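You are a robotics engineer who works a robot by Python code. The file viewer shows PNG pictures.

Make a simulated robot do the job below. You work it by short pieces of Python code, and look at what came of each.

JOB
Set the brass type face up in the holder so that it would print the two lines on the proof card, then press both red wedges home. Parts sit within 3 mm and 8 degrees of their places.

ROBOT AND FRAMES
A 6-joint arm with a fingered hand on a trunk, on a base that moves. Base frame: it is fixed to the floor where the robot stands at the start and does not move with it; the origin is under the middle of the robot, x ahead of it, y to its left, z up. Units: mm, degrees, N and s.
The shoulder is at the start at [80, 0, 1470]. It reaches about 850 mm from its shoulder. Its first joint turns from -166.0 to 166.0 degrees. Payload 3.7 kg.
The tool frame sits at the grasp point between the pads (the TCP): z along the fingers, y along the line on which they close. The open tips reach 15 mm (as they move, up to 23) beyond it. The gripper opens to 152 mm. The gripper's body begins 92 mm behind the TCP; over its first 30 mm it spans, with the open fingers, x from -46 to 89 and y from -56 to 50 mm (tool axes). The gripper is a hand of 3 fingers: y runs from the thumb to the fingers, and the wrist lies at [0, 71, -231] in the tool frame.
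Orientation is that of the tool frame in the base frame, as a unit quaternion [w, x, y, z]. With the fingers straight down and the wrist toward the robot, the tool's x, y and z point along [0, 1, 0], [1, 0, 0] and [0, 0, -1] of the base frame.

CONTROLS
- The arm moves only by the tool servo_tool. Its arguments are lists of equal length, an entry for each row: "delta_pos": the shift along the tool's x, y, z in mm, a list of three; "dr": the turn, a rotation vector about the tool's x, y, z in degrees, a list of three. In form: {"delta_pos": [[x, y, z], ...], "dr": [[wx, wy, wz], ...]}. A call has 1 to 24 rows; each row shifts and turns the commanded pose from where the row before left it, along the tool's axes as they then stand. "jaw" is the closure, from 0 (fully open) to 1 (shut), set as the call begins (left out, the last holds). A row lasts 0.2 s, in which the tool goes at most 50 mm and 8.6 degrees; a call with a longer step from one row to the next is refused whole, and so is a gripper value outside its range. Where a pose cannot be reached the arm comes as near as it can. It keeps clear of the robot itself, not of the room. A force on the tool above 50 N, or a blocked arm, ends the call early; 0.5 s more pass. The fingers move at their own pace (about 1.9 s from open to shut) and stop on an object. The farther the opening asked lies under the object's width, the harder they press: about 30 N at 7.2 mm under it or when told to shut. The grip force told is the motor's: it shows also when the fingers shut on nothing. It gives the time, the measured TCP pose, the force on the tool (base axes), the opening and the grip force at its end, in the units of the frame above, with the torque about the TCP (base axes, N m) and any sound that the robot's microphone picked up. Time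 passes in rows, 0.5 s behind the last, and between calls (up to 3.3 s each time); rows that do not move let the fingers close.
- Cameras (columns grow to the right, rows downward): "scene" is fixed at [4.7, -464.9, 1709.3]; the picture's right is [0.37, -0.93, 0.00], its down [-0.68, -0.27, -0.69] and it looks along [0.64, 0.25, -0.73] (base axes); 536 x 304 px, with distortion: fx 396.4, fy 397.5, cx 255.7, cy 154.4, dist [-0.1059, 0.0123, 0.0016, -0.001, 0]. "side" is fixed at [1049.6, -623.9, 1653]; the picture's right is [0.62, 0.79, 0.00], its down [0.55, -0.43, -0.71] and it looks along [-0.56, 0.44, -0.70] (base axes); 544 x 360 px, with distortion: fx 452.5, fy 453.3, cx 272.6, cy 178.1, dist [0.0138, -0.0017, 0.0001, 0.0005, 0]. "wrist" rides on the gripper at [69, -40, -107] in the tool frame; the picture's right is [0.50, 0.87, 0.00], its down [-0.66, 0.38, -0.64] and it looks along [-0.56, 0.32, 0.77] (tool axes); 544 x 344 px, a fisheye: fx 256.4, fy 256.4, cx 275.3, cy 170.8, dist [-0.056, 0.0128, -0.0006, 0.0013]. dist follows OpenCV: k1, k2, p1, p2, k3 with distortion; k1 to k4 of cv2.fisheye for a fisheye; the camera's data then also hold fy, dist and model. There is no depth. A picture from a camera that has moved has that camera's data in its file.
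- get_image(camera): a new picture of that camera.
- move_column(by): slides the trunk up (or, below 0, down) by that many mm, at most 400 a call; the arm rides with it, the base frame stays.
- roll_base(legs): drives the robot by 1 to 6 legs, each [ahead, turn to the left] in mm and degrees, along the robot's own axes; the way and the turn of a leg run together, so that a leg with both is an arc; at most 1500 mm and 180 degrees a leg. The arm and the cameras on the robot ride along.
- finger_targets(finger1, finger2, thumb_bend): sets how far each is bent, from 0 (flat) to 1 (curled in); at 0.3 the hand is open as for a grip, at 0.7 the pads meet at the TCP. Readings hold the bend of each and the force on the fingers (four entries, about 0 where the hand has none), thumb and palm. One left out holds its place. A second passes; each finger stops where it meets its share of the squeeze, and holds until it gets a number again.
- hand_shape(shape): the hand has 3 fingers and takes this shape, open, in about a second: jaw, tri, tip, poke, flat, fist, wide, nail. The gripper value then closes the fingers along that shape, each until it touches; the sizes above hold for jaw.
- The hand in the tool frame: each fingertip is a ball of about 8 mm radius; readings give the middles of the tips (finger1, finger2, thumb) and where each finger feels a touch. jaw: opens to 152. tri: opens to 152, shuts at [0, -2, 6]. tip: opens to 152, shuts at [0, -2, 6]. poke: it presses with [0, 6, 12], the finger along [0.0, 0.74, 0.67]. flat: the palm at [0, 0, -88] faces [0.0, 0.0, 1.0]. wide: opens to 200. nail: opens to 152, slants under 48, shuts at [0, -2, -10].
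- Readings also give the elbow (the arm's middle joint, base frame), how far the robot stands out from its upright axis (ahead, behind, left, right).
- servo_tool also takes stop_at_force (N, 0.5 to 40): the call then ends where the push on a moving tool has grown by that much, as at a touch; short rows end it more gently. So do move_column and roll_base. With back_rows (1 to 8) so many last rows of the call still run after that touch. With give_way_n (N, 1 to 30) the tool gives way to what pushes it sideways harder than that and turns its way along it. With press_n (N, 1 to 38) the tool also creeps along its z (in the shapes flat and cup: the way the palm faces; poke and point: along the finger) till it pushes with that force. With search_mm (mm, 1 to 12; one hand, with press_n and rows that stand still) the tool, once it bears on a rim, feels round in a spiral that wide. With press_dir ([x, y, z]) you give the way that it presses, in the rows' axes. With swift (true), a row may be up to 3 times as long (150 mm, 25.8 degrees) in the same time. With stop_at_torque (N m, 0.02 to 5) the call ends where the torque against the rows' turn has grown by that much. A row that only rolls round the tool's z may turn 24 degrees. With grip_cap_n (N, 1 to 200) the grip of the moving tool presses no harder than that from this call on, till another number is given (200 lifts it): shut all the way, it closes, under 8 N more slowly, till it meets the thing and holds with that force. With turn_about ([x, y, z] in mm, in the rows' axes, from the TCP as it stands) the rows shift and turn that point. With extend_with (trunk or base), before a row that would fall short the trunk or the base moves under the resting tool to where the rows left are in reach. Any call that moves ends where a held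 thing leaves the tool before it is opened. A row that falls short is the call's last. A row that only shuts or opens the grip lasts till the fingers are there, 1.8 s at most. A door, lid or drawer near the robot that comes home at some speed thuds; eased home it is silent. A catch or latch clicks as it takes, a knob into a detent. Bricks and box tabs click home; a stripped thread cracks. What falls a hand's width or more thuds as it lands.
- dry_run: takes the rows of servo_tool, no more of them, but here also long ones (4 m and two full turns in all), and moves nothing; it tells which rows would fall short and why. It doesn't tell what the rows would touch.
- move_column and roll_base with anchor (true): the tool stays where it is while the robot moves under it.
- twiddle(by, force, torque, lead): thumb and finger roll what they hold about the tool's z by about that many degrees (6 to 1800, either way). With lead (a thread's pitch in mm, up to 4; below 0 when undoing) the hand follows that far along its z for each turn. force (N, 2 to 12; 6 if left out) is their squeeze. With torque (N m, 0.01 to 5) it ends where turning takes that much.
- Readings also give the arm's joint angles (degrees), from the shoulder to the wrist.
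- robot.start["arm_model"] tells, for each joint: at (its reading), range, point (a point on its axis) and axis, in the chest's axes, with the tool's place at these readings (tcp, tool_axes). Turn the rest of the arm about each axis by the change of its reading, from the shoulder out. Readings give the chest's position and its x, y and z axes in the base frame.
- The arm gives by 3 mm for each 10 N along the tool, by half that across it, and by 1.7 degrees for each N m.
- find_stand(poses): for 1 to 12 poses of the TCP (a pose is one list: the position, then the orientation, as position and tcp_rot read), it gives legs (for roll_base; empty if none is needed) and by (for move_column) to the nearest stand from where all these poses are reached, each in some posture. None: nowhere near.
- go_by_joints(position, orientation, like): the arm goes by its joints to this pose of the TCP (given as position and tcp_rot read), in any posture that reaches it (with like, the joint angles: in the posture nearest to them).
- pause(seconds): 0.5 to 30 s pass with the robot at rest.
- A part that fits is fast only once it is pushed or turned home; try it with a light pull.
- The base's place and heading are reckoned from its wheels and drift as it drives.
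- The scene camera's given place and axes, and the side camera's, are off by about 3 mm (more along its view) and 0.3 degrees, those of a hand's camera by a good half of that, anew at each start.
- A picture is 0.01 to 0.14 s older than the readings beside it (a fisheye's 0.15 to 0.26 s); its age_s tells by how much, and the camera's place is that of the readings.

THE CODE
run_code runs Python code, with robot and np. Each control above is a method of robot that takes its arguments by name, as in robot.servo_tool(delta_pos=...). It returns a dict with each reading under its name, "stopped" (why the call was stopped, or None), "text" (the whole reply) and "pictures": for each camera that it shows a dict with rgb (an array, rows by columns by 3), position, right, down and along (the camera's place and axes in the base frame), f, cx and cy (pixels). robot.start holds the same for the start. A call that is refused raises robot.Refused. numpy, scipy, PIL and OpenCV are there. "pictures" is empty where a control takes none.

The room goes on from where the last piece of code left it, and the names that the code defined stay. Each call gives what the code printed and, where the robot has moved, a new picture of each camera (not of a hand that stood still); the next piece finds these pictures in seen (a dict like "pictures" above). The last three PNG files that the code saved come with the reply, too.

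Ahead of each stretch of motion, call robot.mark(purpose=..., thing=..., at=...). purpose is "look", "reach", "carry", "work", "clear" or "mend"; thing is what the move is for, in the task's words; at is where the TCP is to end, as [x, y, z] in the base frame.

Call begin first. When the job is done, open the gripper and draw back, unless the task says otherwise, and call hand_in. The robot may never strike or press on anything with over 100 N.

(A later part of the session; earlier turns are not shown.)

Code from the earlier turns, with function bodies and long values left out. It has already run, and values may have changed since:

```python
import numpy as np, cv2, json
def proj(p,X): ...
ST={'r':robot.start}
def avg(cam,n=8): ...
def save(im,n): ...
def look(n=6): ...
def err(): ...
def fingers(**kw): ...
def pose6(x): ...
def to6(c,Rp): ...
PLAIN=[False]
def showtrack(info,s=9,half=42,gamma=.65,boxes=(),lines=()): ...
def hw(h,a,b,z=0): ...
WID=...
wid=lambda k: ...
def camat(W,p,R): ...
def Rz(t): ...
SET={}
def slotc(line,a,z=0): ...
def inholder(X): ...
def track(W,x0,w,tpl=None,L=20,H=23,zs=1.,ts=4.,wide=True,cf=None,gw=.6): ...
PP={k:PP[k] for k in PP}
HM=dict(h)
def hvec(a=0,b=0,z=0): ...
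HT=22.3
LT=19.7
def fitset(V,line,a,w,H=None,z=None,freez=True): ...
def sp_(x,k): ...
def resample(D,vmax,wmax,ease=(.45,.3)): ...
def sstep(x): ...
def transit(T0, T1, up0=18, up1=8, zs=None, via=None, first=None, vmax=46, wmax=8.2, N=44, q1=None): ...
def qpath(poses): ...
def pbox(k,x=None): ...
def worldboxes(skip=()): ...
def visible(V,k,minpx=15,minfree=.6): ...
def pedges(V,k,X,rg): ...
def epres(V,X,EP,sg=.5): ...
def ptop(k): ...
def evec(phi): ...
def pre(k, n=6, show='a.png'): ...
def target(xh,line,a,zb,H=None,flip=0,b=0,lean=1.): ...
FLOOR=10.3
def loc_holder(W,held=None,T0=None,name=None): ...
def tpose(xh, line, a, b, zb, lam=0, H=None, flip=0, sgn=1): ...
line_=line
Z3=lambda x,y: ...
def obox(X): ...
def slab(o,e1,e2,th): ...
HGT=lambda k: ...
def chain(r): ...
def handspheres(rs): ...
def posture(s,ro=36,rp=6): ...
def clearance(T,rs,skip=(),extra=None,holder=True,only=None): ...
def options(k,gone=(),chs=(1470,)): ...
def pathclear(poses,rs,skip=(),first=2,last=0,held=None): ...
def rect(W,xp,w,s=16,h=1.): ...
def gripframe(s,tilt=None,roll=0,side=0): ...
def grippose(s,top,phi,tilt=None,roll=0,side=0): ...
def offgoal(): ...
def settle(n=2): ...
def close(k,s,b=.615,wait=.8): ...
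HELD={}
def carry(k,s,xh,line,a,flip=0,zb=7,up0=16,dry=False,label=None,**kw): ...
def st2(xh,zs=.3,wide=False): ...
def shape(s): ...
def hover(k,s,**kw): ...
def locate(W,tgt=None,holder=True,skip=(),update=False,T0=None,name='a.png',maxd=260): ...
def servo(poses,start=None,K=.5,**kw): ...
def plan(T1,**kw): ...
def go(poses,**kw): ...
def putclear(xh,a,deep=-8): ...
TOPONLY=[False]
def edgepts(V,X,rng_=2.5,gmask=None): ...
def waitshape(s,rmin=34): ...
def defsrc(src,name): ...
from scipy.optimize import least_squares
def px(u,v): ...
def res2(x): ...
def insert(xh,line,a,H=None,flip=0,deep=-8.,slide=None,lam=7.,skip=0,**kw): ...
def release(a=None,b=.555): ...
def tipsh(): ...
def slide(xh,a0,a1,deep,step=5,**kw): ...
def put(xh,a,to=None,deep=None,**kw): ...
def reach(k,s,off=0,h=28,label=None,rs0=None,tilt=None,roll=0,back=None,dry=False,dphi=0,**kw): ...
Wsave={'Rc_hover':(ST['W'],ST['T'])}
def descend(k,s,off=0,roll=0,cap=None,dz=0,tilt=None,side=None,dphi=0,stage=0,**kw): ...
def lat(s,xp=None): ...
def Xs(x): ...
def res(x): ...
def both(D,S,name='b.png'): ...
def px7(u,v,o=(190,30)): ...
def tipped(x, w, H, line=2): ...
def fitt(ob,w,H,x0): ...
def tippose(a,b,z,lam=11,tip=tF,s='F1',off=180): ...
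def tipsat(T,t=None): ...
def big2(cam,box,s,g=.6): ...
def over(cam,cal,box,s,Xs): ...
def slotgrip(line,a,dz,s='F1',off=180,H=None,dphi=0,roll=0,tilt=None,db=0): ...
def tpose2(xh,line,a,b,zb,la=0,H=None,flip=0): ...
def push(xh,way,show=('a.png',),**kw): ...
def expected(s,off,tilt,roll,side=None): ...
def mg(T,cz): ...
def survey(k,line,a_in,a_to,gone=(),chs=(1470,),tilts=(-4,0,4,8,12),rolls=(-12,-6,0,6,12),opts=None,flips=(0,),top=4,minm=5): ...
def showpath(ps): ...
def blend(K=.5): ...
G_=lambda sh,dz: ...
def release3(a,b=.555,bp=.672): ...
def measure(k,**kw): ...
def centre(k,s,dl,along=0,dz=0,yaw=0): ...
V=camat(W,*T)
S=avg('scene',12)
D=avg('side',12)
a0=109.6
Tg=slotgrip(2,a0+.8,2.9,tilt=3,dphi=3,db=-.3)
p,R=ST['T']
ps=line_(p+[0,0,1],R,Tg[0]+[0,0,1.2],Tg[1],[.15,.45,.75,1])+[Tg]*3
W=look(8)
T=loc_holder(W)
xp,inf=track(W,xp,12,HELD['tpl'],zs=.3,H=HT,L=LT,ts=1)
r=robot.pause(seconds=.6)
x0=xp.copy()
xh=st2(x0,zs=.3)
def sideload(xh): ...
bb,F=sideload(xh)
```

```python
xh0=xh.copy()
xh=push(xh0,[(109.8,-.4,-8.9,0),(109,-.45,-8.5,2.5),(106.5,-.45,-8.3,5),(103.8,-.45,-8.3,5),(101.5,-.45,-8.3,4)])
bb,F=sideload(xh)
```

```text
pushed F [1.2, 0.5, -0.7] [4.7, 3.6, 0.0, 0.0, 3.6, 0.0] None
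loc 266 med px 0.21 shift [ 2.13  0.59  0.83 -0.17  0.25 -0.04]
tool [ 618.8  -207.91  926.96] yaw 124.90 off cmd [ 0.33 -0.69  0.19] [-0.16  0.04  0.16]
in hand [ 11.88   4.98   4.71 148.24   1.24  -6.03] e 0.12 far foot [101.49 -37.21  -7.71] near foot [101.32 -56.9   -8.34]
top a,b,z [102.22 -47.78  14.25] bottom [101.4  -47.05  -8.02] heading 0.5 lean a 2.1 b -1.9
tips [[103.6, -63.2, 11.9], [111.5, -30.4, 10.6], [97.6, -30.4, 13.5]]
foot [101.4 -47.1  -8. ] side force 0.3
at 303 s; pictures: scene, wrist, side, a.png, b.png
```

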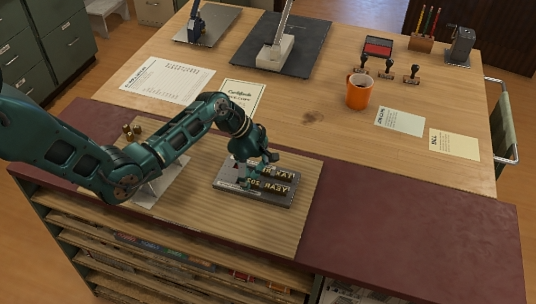

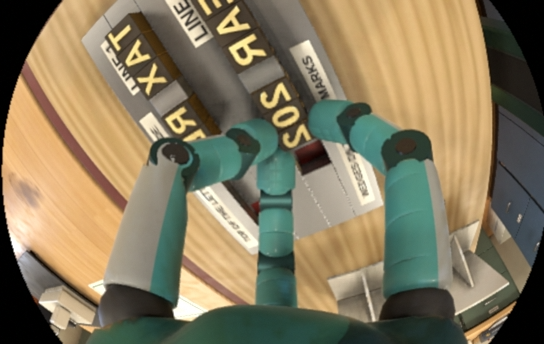

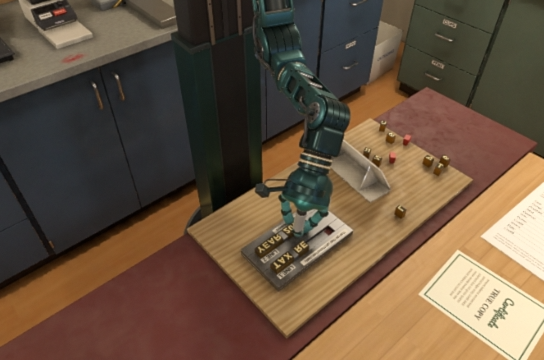

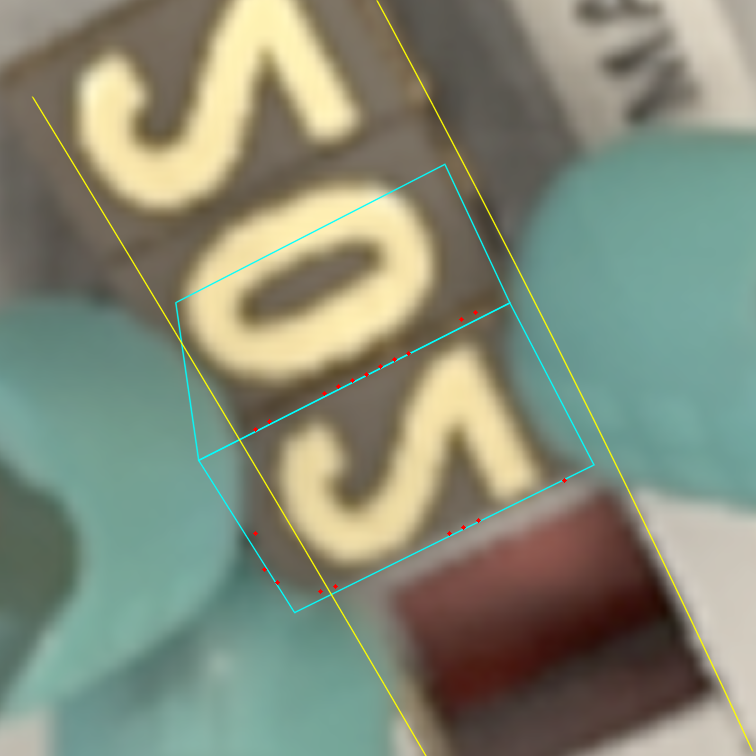

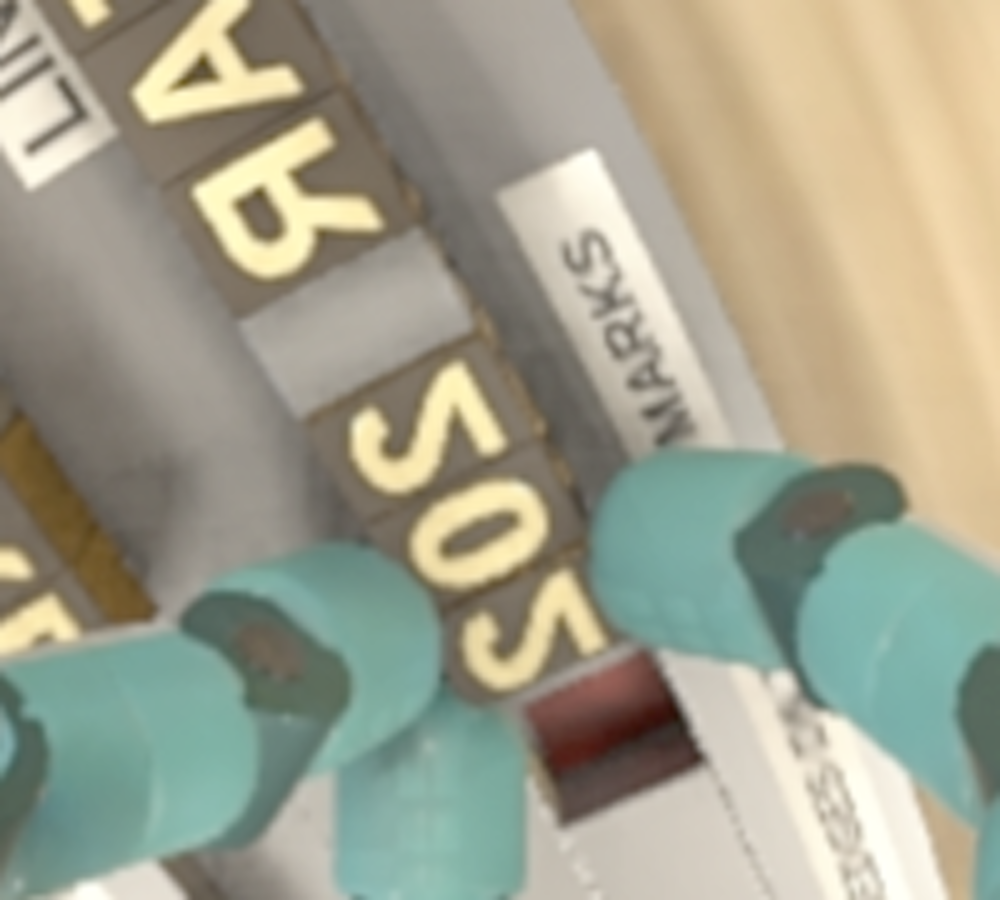

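```python
HELD.update(k='2b',s='F1',line=2,flip=0); release(102.); WID.update({k:12. for k in '026'}) if '0' in WID else print(WID); print(wid('6'))
xe=expected('T',0,0,8,2.1); HELD.update(k='6',s='T',line=2,flip=0); putclear(xe,124); print([mg(T_,1470) for T_ in (tpose(xe,2,124,0,22,2.5,HT,0),tpose(xe,2,124,0,0,7,HT,0),tpose2(xe,2,114,0,-8,6,HT,0))])
ps=reach('6','T',0,rs0=posture('F1'),back=ST['back'],zs=990,via=[[680,-60,1010],[690,90,1005]],roll=8,tilt=0,dry=True)
```

```text
released [0.1, 1.8, 0.1, 0.0, 0.0, 0.0] [[30.3, 17.7, 8.7], [-7.1, 4.5, 5.8], [0.3, -8.8, 5.9]] [2.7, 0.3, -0.5] []
12.0
clear at 124 shut [(2.7, '2b', 'F10'), (11.9, '0', 'F10')] open [(2.7, '2b', 'F10'), (11.9, '0', 'F10')]
[(26, 145), (30, 141), (25, 146)]
rows 14 q min [ -34.   20.    0.   65.  -32.  -81. -147.] max [  19.   29.    0.   90.  -28.  -67. -138.] ik err 0.0 max tilt 8 end [ -34.   29.    0.   65.  -32.  -68. -138.]
path clearance [((11.2, 'card', 'F10'), 8)]
not moved
at 304 s; pictures: scene, wrist, side
```

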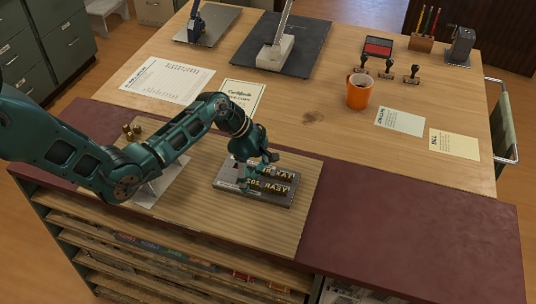

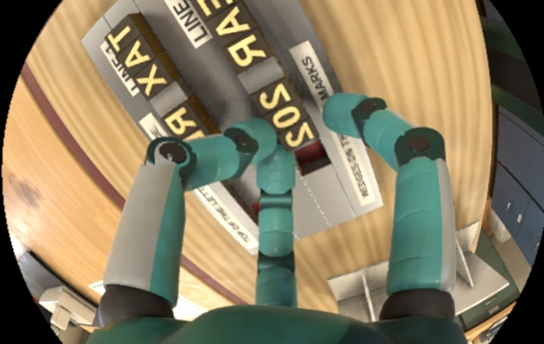

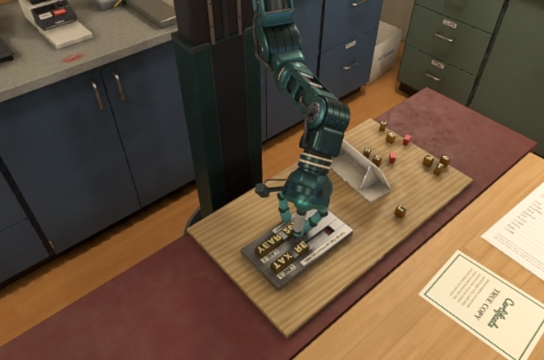

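```python
ps=reach('6','T',0,rs0=posture('F1'),back=hvec(.4,1.6,0),zs=992,via=[[690,-60,1016],[700,90,1012]],roll=8,tilt=0)
if not ST['r']['stopped']:
    hover('6','T'); waitshape('T')
S=avg('scene',12); D=avg('side',12); both(D,S,'c.png')
```

```text
rows 14 q min [ -34.   20.    0.   65.  -32.  -81. -147.] max [  19.   29.    0.   89.  -28.  -67. -138.] ik err 0.0 max tilt 8 end [ -34.   29.    0.   65.  -32.  -68. -138.]
path clearance [((14.7, '6', 'T0'), 15)]
t 308.0 pos [652.9, 213.3, 950.6] yaw 174.1 z [-0.01 -0.13 -0.99] F [-0.1, 1.0, 0.1] w 26.1 ff 0.0 stop None
   q [-33.5, 28.2, 0.0, 67.8, -31.5, -69.2, -139.0] tips [[31.4, 18.4, 6.6], [-7.9, 4.1, 6.2], [0.3, -8.8, 5.9]] bend [0.55, 0.7, 0.7] [0.0, 0.1, 0.0, 0.0, 0.1, 0.0]
tips [[8.3, 4.8, 6.7], [-7.4, 3.9, 5.6], [0.0, -37.2, 5.9]]
shift [ 0.08  0.54 -0.46 -0.   -0.01 -0.  ] holder pts 0
   6 [667.77 214.75  -6.05] moved [ 0.3  0.  -0.2] n 70 e 0.12
   P [642.69 183.82   3.2 ] moved [-0.1  0.  -0.3] n 50 e 0.08
   N [565.04  84.79  18.82] moved [-0.1  0.2 -0.3] n 47 e 0.18
   5 [526.51 178.47   4.04] moved [-0.1 -0.2 -0.7] n 46 e 0.12
   Rb [530.09  86.55 117.11] moved [-0.1 -0.4  2.5] n 37 e 0.12
   Tb [675.8  180.26 102.72] moved [-0.  -0.1 -1. ] n 54 e 0.16
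tool [652.73 214.42 949.03] yaw 174.03 off cmd [-0.88 -2.07  2.89] [ 0.5  -0.51 -0.07]
tips [[8.3, 4.8, 6.7], [-7.4, 3.9, 5.6], [0.0, -37.2, 5.9]]
at 310 s; pictures: scene, wrist, side, a.png, c.png
```

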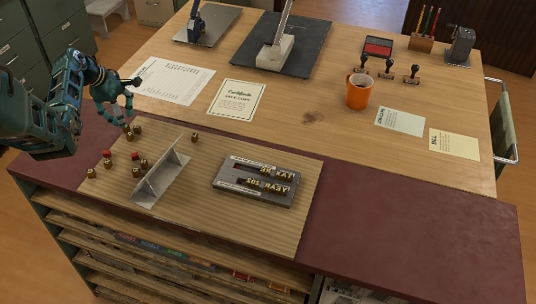

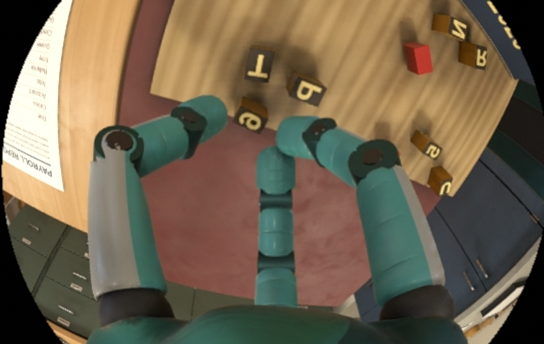

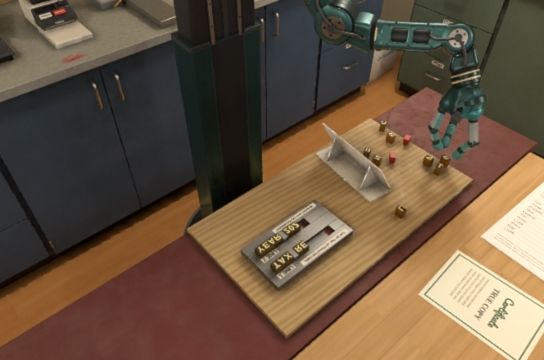

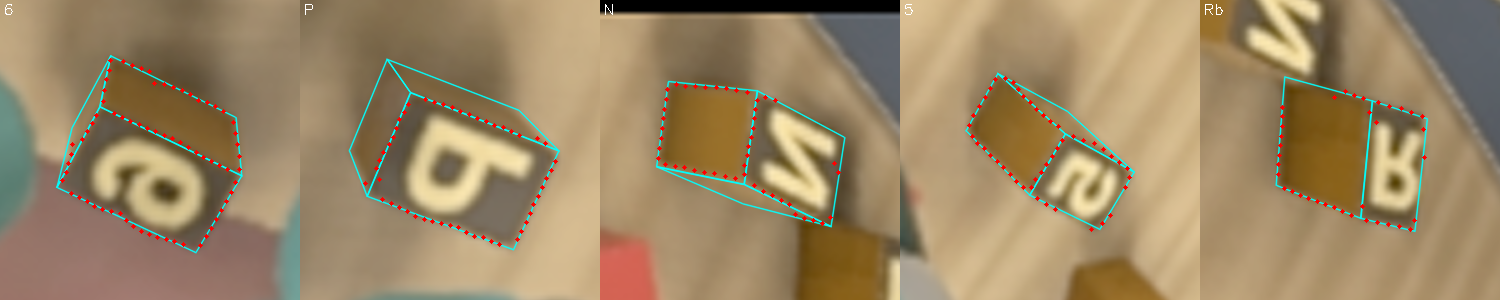

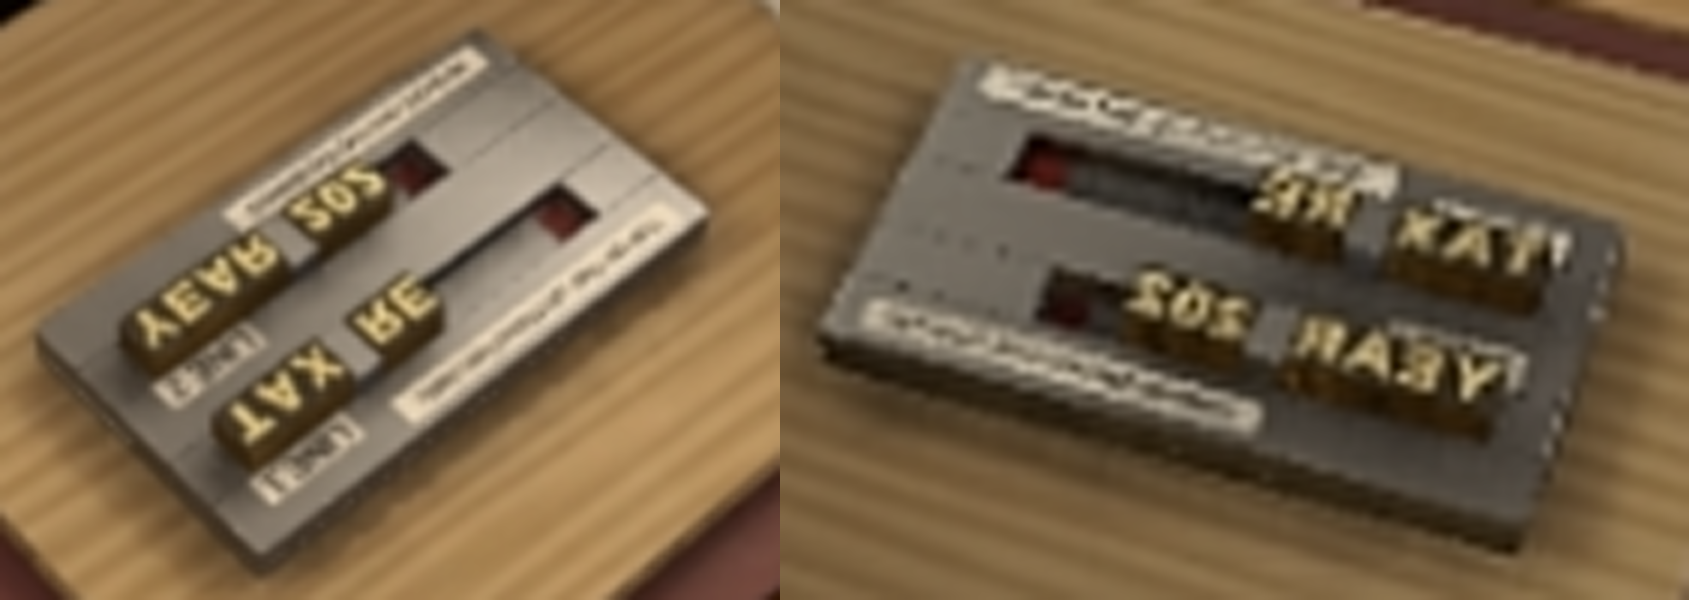

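```python
Wsave['6_hover']=(ST['W'],ST['T']); PP['Rb']=[530.05,86.7,117.3]; PP['Tb']=[675.8,180.3,103.]
TIP={'T':[[7.6,4.2,6.4],[-7.6,4.2,6.4],[0,-27.5,7]],'F1':[[25.4,14.2,8],[-7.5,4.2,6.4],[0,-8.6,6.2]],'F2':[[7.8,4.3,6.2],[-24.8,14.2,7.8],[0,-8.6,6.2]]}
def aim(s,off,pair,single,tilt=None,roll=0):
    i={'F1':0,'F2':1,'T':2}[s]
    def f(x):
        p,R=grippose(s,np.zeros(3),off+x[1],tilt,roll,x[0]); y=(p+np.array(TIP[s])@R.T)[:,1]; return [np.delete(y,i).mean()-pair,y[i]-single]
    x=least_squares(f,[0,0]).x; return dict(side=x[0],dphi=x[1],tilt=tilt,roll=roll)
kw=aim('T',0,2.3,1.7,0,8); print(kw)
T=grippose('T',ptop('6')+[0,0,.3],PP['6'][2]+kw['dphi'],0,8,kw['side']); print(clearance(T,posture('T',36,7),('6',))[:2])
r=descend('6','T',0,stage=1,dz=.3,cap=7,**kw); W=look(6); T=locate(W,'6',update=False,name=None); err()
r=descend('6','T',0,stage=2,dz=.3,cap=7,**kw); print(r['stopped'],r['finger forces'])
pre('6'); offgoal(); L=lat('T')
```

```text
{'side': np.float64(3.2144042449148422), 'dphi': np.float64(-0.9335960138514797), 'tilt': 0, 'roll': 8}
[(6.6, 'P', 'F10'), (15.6, 'Tb', 'T0')]
shift [ 1.59 -0.59  0.05  0.   -0.05 -0.03] holder pts 0
   6 [667.81 214.83  -5.9 ] moved [0.  0.1 0.2] n 80 e 0.12
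tool [652.78 220.51 932.59] yaw 173.23 off cmd [-0.26  1.04  0.52] [ 0.23 -0.01  0.22]
None [0.0, 0.1, 0.1, 0.0, 0.0, 0.1]
shift [-0.02 -0.39 -0.18 -0.01 -0.01 -0.01] holder pts 0
   6 [667.97 214.75  -7.1 ] moved [ 0.2  0.  -1.1] n 74 e 0.11
tool [654.21 218.94 917.89] yaw 173.00 off cmd [-0.02 -0.39 -0.18] [-0.01 -0.01 -0.01]
in tool [  2.11 -14.22   2.56  88.92  -0.01  -8.  ] e 0.10 75
hand off its goal: toward single 0.03, across 0.39, up -0.18
tips in the piece frame (along, across, up) [[-18.9, -7.1, -3.2], [-18.3, 8.7, -4.3], [22.9, 2.1, -3.6]] single across 2.06 pair across 0.79
at 313 s; pictures: scene, wrist, side, a.png
```

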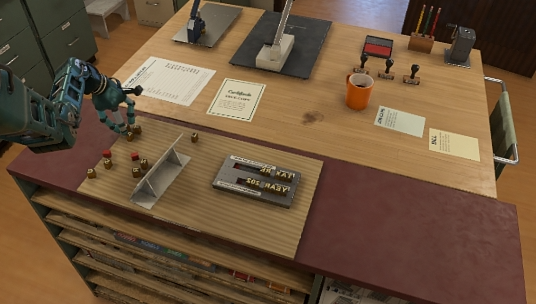

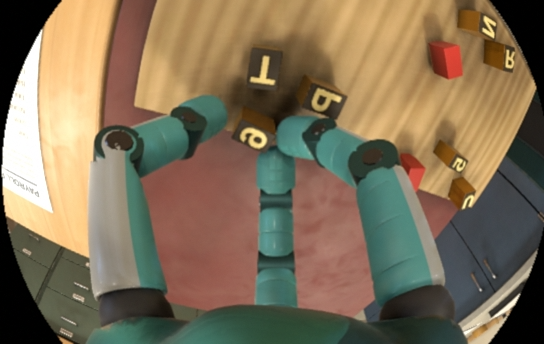

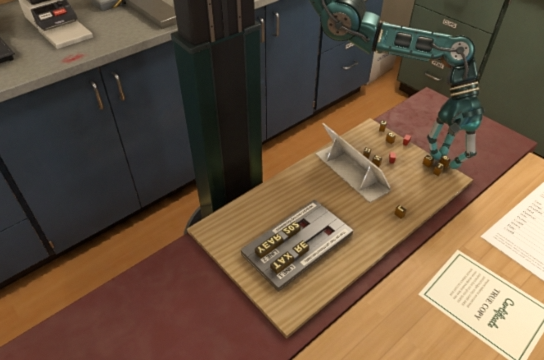

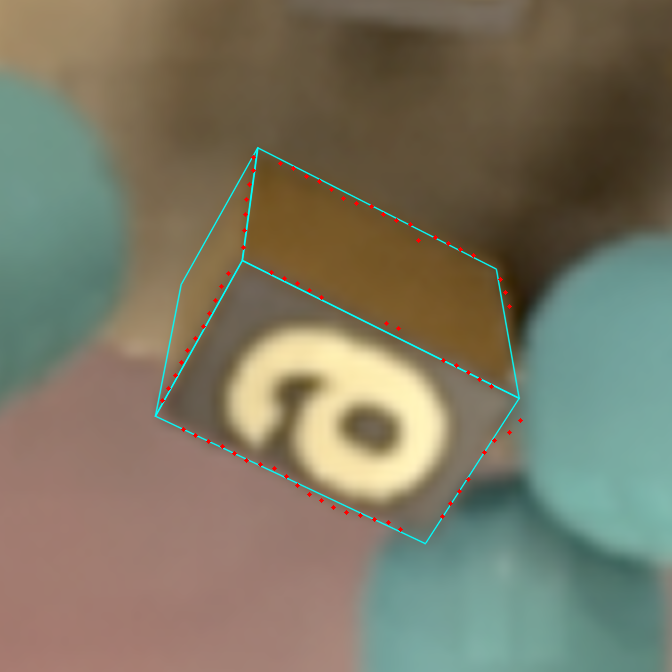

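```python
L=centre('6','T',.45,yaw=-2.5)
xh=close('6','T',.612,wait=1.); L=lat('T',xh)
_=carry('6','T',xh,2,125,flip=0,dry=True,zs=975,via=[[735,110,985],[735,-70,985]],zb=8)
putclear(xh,125); putclear(xh,114)
```

```text
shift [ 0.34 -0.1   0.3   0.02 -0.03  0.06] holder pts 0
   6 [668.02 214.61  -7.36] moved [ 0.2 -0.1 -1.3] n 77 e 0.16
tool [654.81 219.88 918.19] yaw 170.56 off cmd [ 0.34 -0.1   0.3 ] [ 0.02 -0.03  0.06]
in tool [  2.63 -13.96   2.94  90.97  -0.04  -7.98] e 0.13 78
hand off its goal: toward single 0.35, across 0.05, up 0.30
tips in the piece frame (along, across, up) [[-18.9, -5.8, -2.9], [-17.7, 9.9, -4.0], [23.3, 1.8, -3.3]] single across 1.81 pair across 2.02
forces [4.4, 1.2, 0.0, 0.0, 5.2, 0.0] tips [[9.8, 5.8, 7.1], [-7.9, 4.2, 7.6], [0.1, -24.9, 6.3]] touch [[8.9, 0.3, 7.0], [-1.2, 1.8, 7.4], [1.1, -18.4, 5.7]]
in hand [ 4.09 -9.82  3.   99.52  3.06 -9.52] g 0.05 e 0.07 51
tips in the piece frame (along, across, up) [[-16.6, -3.5, -2.3], [-12.3, 13.3, -5.8], [15.2, 0.8, -4.7]] single across 0.82 pair across 4.90
rows 22 q min [ -35.   10.    0.   26.  -46. -110. -130.] max [ 23.  54.   0.  97.  32. -64. 161.] ik err 0.0 max tilt 13 end [ 23.  10.   0.  94.   4. -64. 160.]
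path clearance [((13.6, '2b', 'F10'), 22)]
held piece clearance 11
not moved
clear at 125 shut [(6.6, '2b', 'F10'), (17.1, '0', 'F10')] open [(6.6, '2b', 'F10'), (17.1, '0', 'F10')]
clear at 114 shut [(-2.5, '2b', 'F10'), (7.5, '0', 'F10')] open [(-2.5, '2b', 'F10'), (7.5, '0', 'F10')]
at 316 s; pictures: scene, wrist, side, a.png
```

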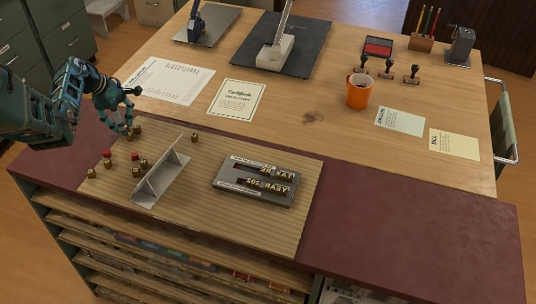

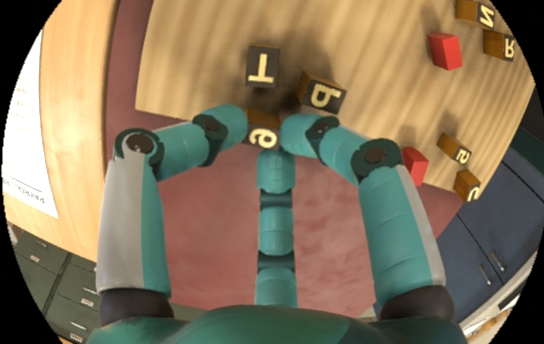

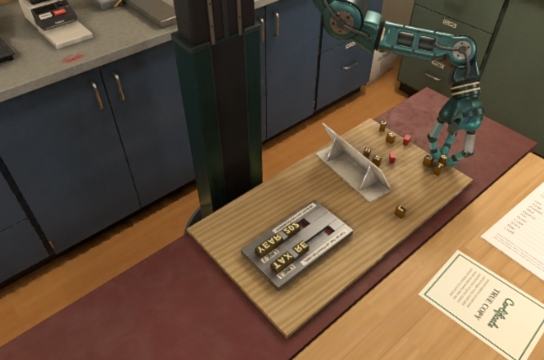

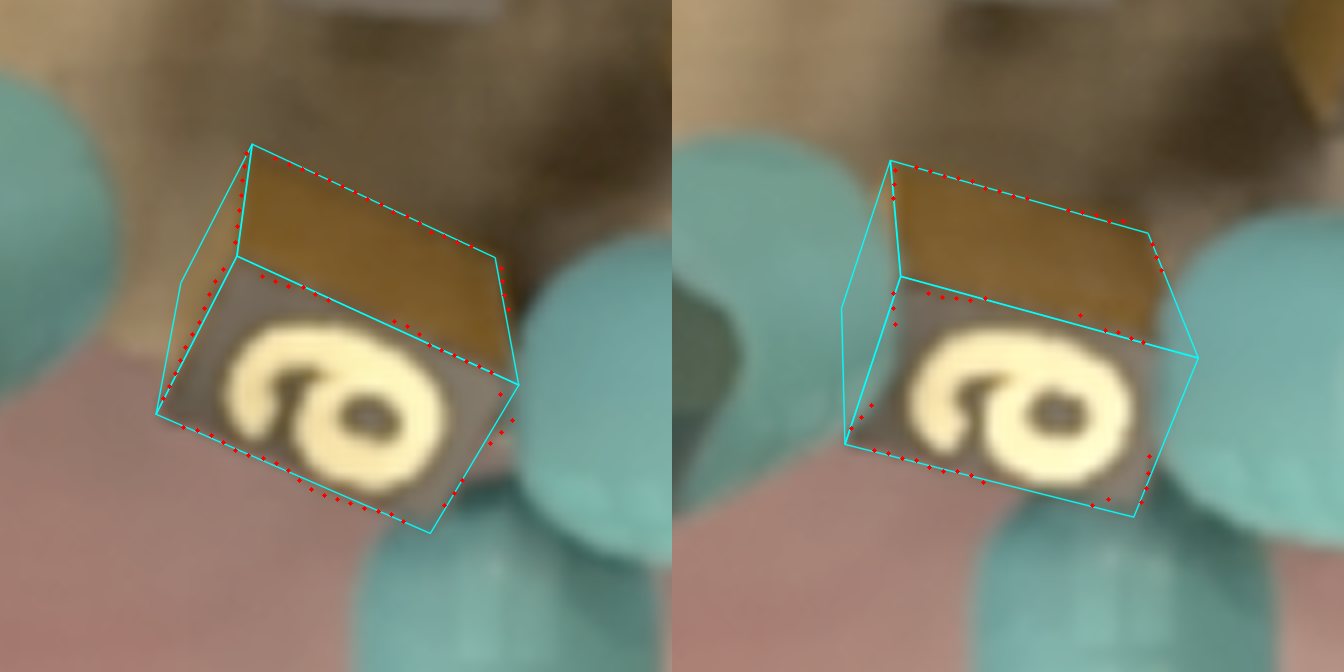

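```python
m=[mg(T_,1470) for T_ in (tpose(xh,2,124,0,22,2.5,HT,0),tpose(xh,2,124,0,0,7,HT,0),tpose2(xh,2,114,0,-8,5,HT,0),tpose2(xh,2,114,0,-8,0,HT,0))]; print(m)
xh_g=xh.copy()
if min(m)[0]>=6:
    xh=carry('6','T',xh,2,123,flip=0,zs=975,via=[[735,110,985],[735,-70,985]],zb=8)
    putclear(xh,123); tipsh(); L=lat('T',xh)
```

```text
[(11, 160), (13, 158), (10, 161), (12, 159)]
rows 22 q min [ -35.   10.    0.   26.  -46. -110. -130.] max [ 23.  54.   0.  97.  32. -64. 160.] ik err 0.0 max tilt 13 end [ 23.  10.   0.  94.   4. -64. 160.]
path clearance [((12.2, '2b', 'F10'), 22)]
held piece clearance 9
forces [3.4, 0.4, 0.1, 0.1, 3.4, 0.0] tips [[7.4, 4.2, 5.8], [-8.0, 4.5, 6.2], [-0.4, -27.0, 7.1]] None
loc 223 med px 0.18 shift [-0.24  0.59 -0.63  0.28 -0.12  0.07]
tool [ 594.37 -185.33  941.12] yaw 173.05 off cmd [-0.87 -0.81 -0.62] [ 0.34 -0.08  0.07]
in hand [  3.39 -11.3    3.57  98.    -2.    -6.65] e 0.11 far foot [121.65 -38.93   6.22] near foot [122.29 -58.6    7.18]
top a,b,z [122.61 -47.65  28.96] bottom [121.97 -48.76   6.7 ] heading -1.9 lean a 1.6 b 2.9
clear at 123 shut [(4.6, '2b', 'F10'), (14.6, '0', 'F10')] open [(4.6, '2b', 'F10'), (14.6, '0', 'F10')]
tips [[121.0, -63.7, 27.5], [136.0, -61.4, 24.8], [123.1, -31.7, 24.7]]
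tips in the piece frame (along, across, up) [[-15.9, -2.1, -2.3], [-14.0, 13.1, -4.5], [16.1, 1.2, -3.4]] single across 1.15 pair across 5.48
at 321 s; pictures: scene, wrist, side, a.png
```

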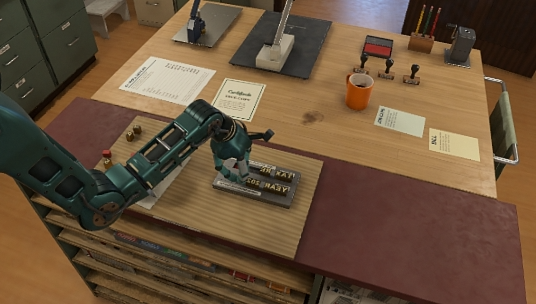

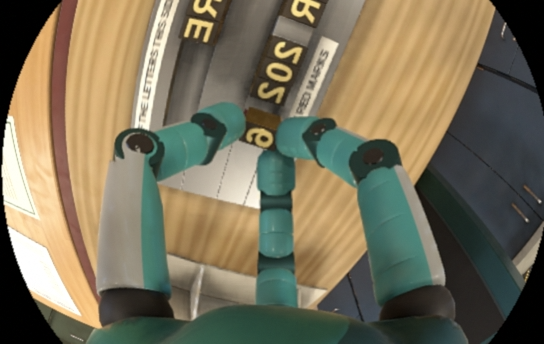

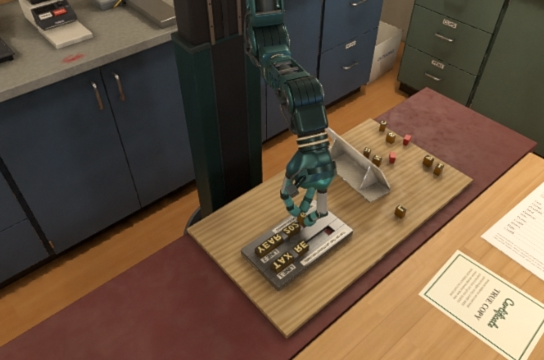

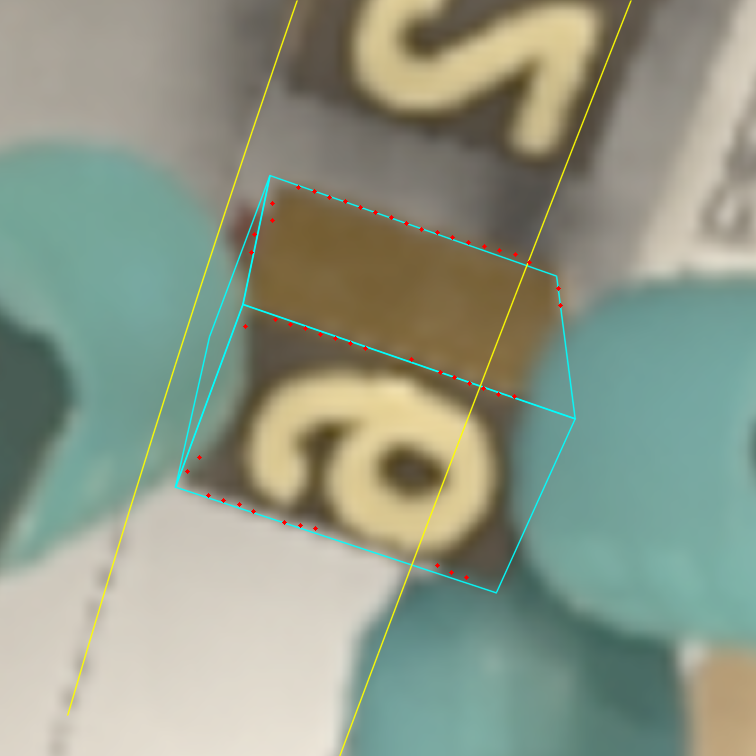

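```python
xh0=xh.copy(); xh=put(xh0,122.5,deep=-7.); bb,F=sideload(xh); print(bb)
```

```text
deep -7.0
F [-0.3, 0.5, -1.5] [4.0, 2.2, 0.1, 0.1, 5.3, 0.1] None
loc 228 med px 0.15 shift [ 0.32  0.29 -0.51  0.28 -0.08  0.22]
tool [ 594.14 -185.1   928.66] yaw 175.04 off cmd [0.55 0.8  1.57] [ 0.17 -0.12  0.2 ]
in hand [  3.58 -10.59   4.34  99.     1.27  -4.45] e 0.07 far foot [122.42 -37.21  -5.63] near foot [121.94 -56.88  -6.67]
top a,b,z [123.13 -48.24  16.1 ] bottom [122.18 -47.04  -6.15] heading 1.4 lean a 2.4 b -3.1
tips [[120.6, -63.5, 13.6], [135.0, -60.6, 12.4], [123.5, -32.5, 13.8]]
foot [122.2 -47.   -6.1] side force 0.2
0.9777854973797915
at 324 s; pictures: scene, wrist, side, a.png
```

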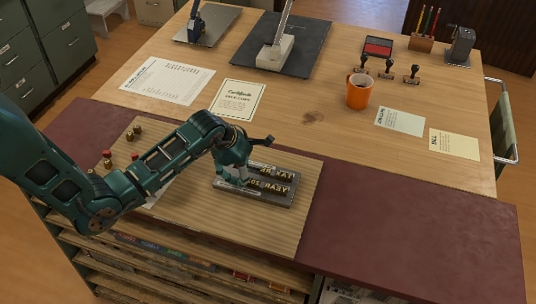

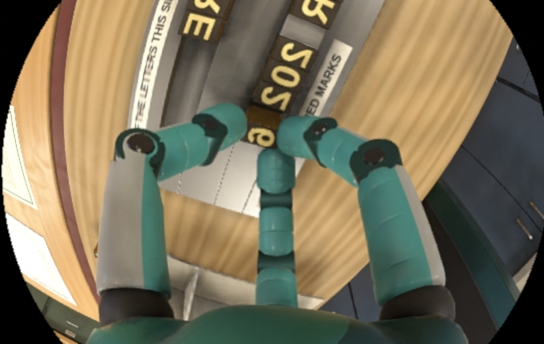

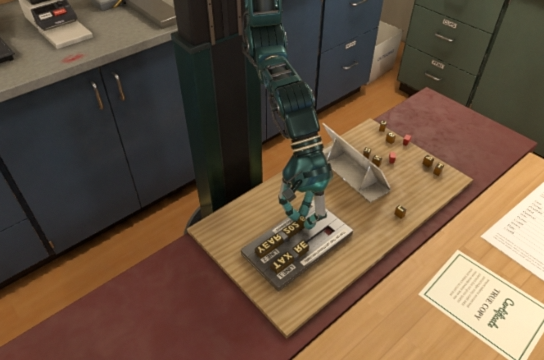

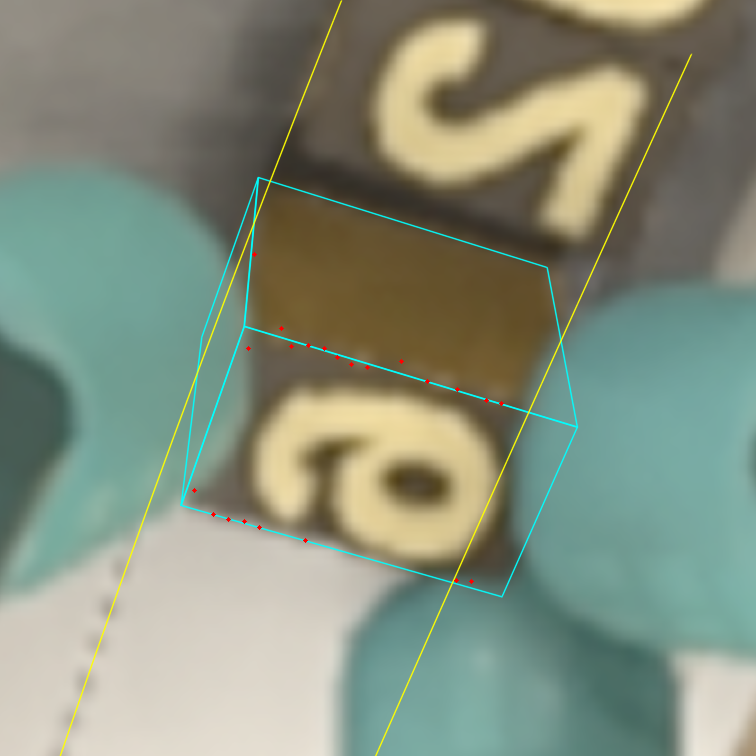

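```python
xh=push(xh0,[(119.5,.1,-6.8,2),(116.5,.1,-6.8,3.5),(114.3,.1,-6.8,3.5),(113,.1,-6.9,2.5)]); bb,F=sideload(xh)
```

```text
pushed F [-0.7, 2.6, -0.1] [4.4, 3.2, 0.0, 0.0, 5.3, 0.0] None
loc 236 med px 0.18 shift [-0.28  0.67 -0.57  0.15 -0.13  0.02]
tool [ 594.53 -193.17  926.7 ] yaw 174.90 off cmd [ 0.23  1.13 -0.24] [-0.14 -0.3  -0.05]
in hand [  3.89 -10.74   3.59  99.99   0.5  -10.32] e 0.11 far foot [115.28 -37.06  -6.46] near foot [114.52 -56.72  -7.59]
top a,b,z [114.65 -48.16  15.24] bottom [114.9  -46.89  -7.02] heading 2.2 lean a -0.6 b -3.3
tips [[112.3, -63.5, 12.0], [127.1, -61.1, 9.4], [115.0, -32.5, 12.2]]
foot [114.9 -46.9  -7. ] side force 0.1
at 326 s; pictures: scene, wrist, side, a.png, b.png
```

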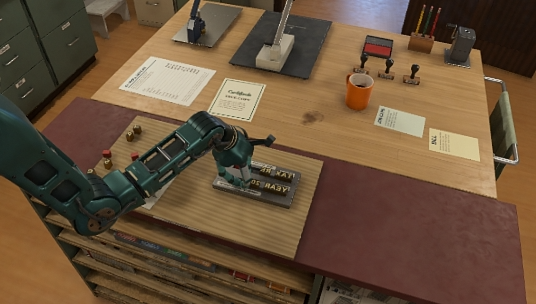

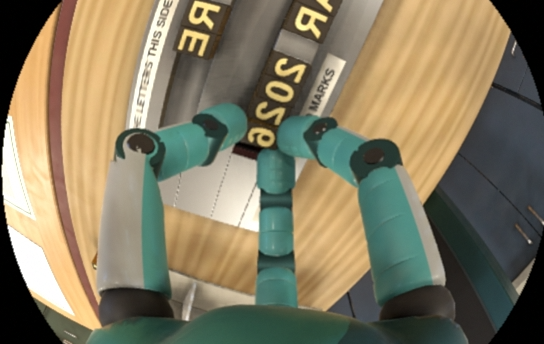

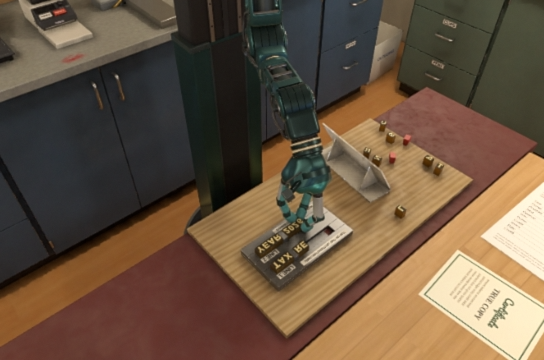

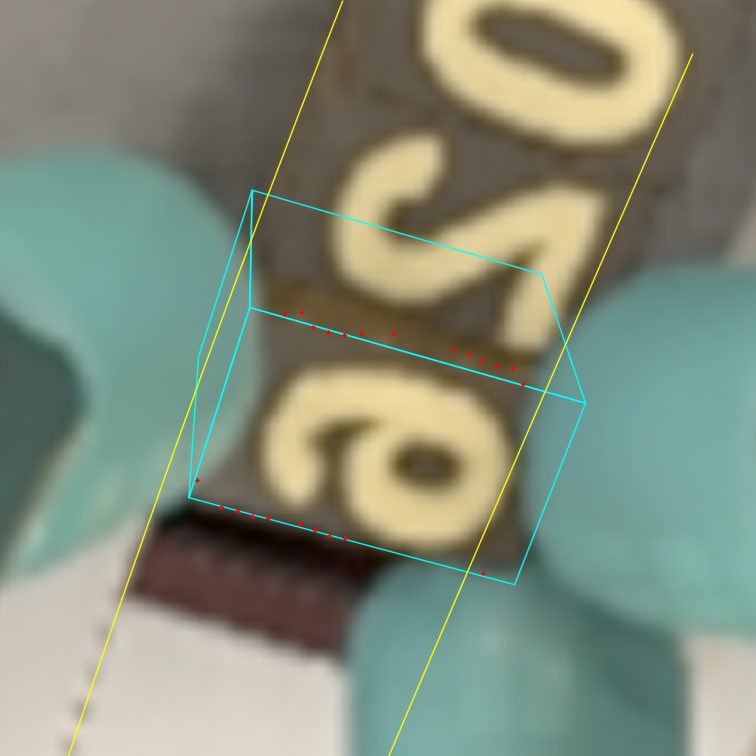

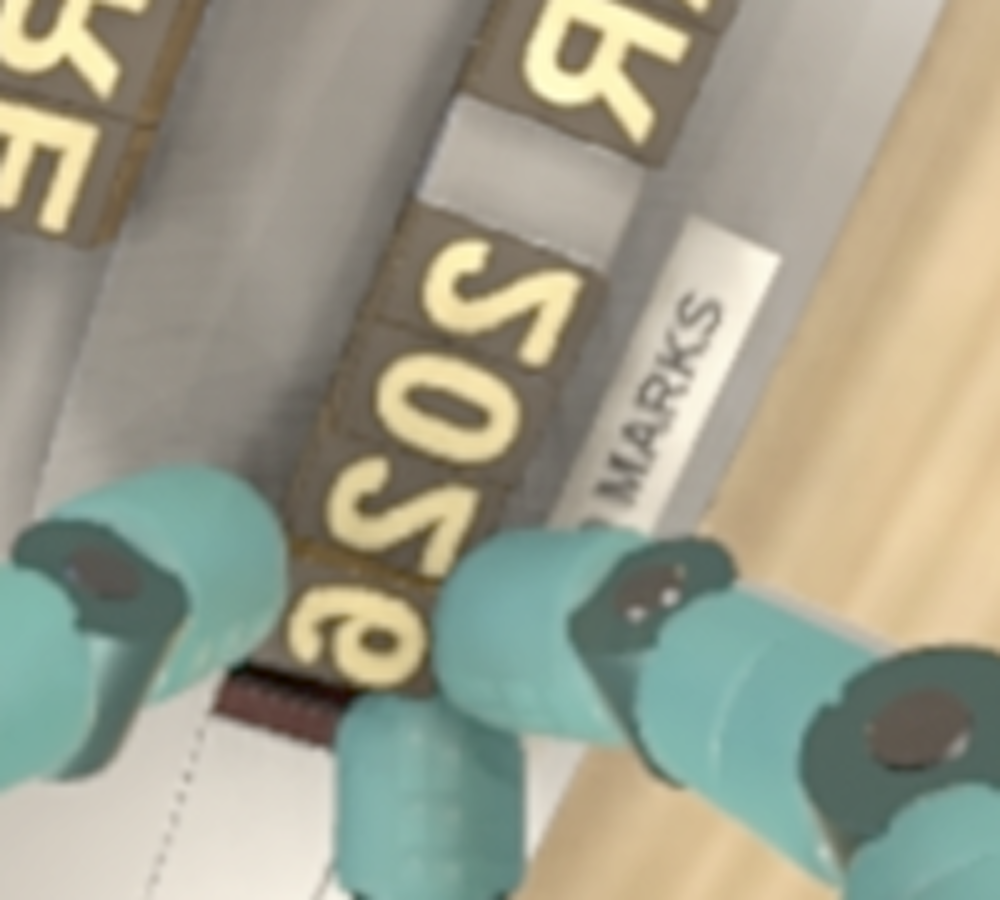

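```python
import inspect
for n in ['release3','release','reach','descend','aim','carry','put','push','sideload','close','centre','pre','hover','waitshape']:
    try:
        print(defsrc(n) if callable(defsrc) else defsrc[n])
    except Exception as e:
        print(n,'ERR',e)
```

```text
release3 ERR defsrc() missing 1 required positional argument: 'name'
release ERR defsrc() missing 1 required positional argument: 'name'
reach ERR defsrc() missing 1 required positional argument: 'name'
descend ERR defsrc() missing 1 required positional argument: 'name'
aim ERR defsrc() missing 1 required positional argument: 'name'
carry ERR defsrc() missing 1 required positional argument: 'name'
put ERR defsrc() missing 1 required positional argument: 'name'
push ERR defsrc() missing 1 required positional argument: 'name'
sideload ERR defsrc() missing 1 required positional argument: 'name'
close ERR defsrc() missing 1 required positional argument: 'name'
centre ERR defsrc() missing 1 required positional argument: 'name'
pre ERR defsrc() missing 1 required positional argument: 'name'
hover ERR defsrc() missing 1 required positional argument: 'name'
waitshape ERR defsrc() missing 1 required positional argument: 'name'
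at 326 s; pictures: none, as the robot has not moved
```

```python
tipsh()
release3(114.7)
ST['r']=robot.pause(seconds=.6)
W=look(6); Tc=ST['cmd']; T=loc_holder(W,T0=Tc); V=camat(W,*T); ST['T']=T
for k in ['0','2b','6']:
    l,a=SET[k]; PLAIN[0]=False; print(k,fitset(V,l,a,wid(k))[0].round(2))
tipsh()
save(big2(W,[150,0,420,200],4),'b.png')
```

```text
tips [[112.3, -63.5, 12.0], [127.1, -61.1, 9.4], [115.0, -32.5, 12.2]]
released [0.0, 0.1, 0.0, 0.0, 0.1, 0.0] [[12.2, 7.4, 6.9], [-11.2, 6.2, 7.2], [0.6, -37.0, 6.1]] [-0.5, 0.7, -0.6]
loc 232 med px 0.18 shift [ 0.17  0.3  -0.31 -0.11 -0.27 -0.03]
0 [88.55  0.08 12.31  0.02]
2b [100.49  -0.04  12.9    0.08]
6 [114.78   0.1   12.01   0.99]
tips [[107.6, -67.3, 12.4], [131.3, -63.2, 8.1], [113.1, -21.8, 13.4]]
at 327 s; pictures: scene, wrist, side, b.png
```

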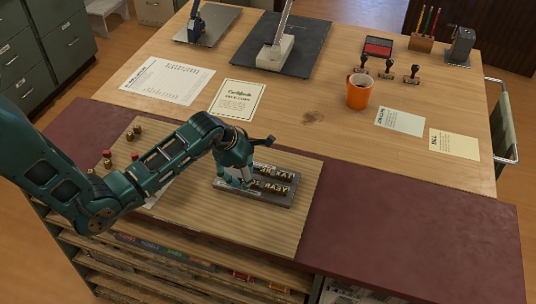

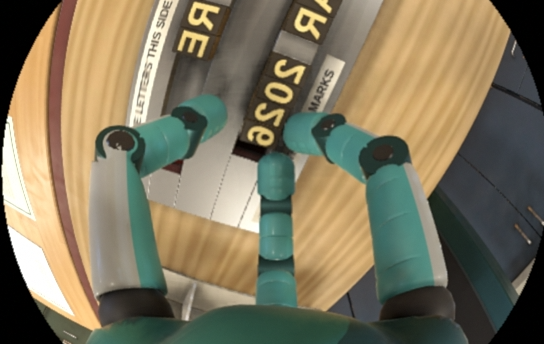

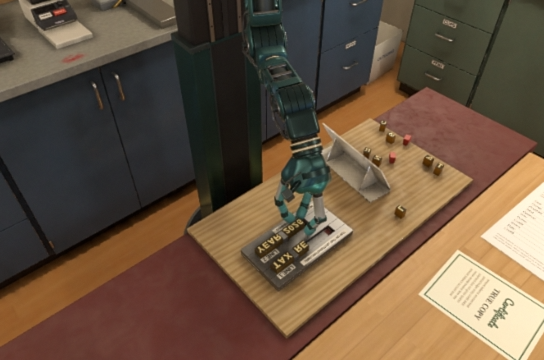

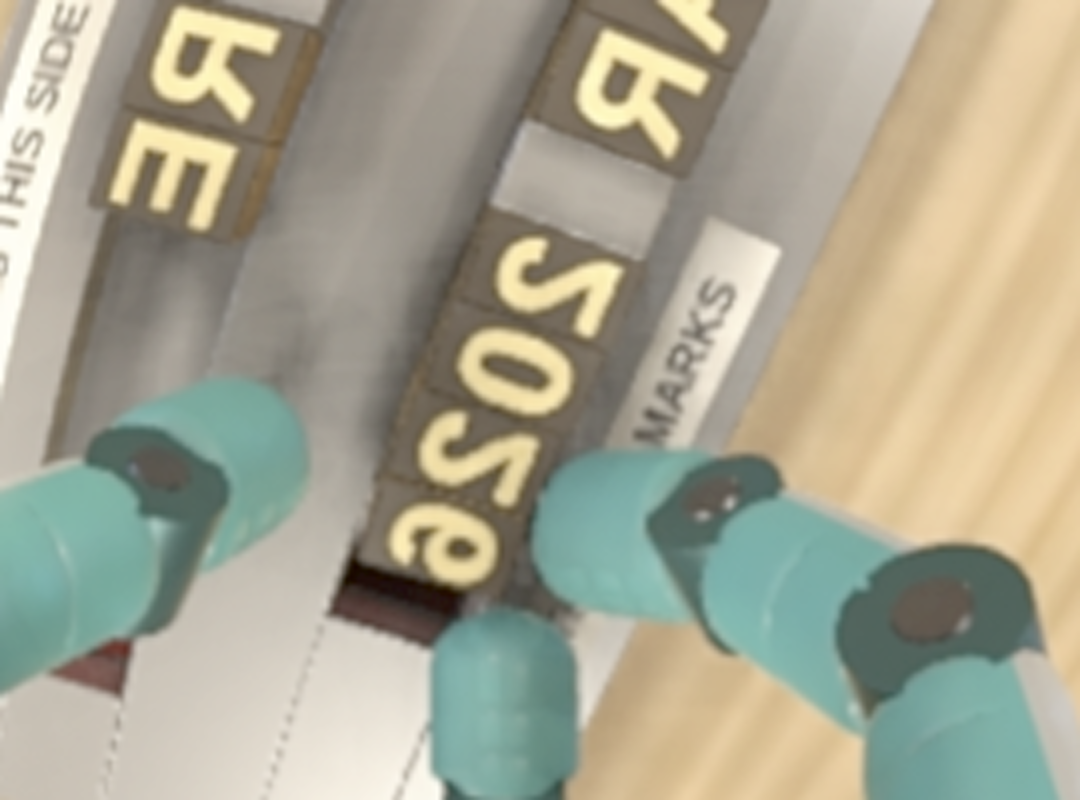

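```python
def rectH(V,z,a0=-5,a1=175,b0=-70,b1=20,s=6,g=.6):
    aa,bb=np.meshgrid(np.arange(a1,a0,-1/s),np.arange(b1,b0,-1/s))
    X=hw(HM,aa,bb,z); uv=proj(V,X.reshape(-1,3)).reshape(*aa.shape,2).astype(np.float32)
    im=cv2.remap((255*(V['rgb']/255.)**g).astype(np.uint8),uv[...,0],uv[...,1],cv2.INTER_CUBIC)
    for a in range(int(np.ceil(a0/10)*10),int(a1),10):
        x=int((a1-a)*s); cv2.line(im,(x,0),(x,8),(255,0,0),1); cv2.putText(im,str(a),(x-10,20),0,.4,(255,0,0),1)
        cv2.line(im,(x,im.shape[0]-8),(x,im.shape[0]),(255,0,0),1)
    return im
im=rectH(V,12,a0=40,a1=145,b0=-66,b1=-30,s=10)
im2=rectH(V,0,a0=40,a1=145,b0=-66,b1=-30,s=10)
save(np.vstack([im,im2]),'a.png')
print(inholder(V['position'][None]))
```

```text
[[ 65.86 -31.41 135.16]]
at 327 s; pictures: a.png
```

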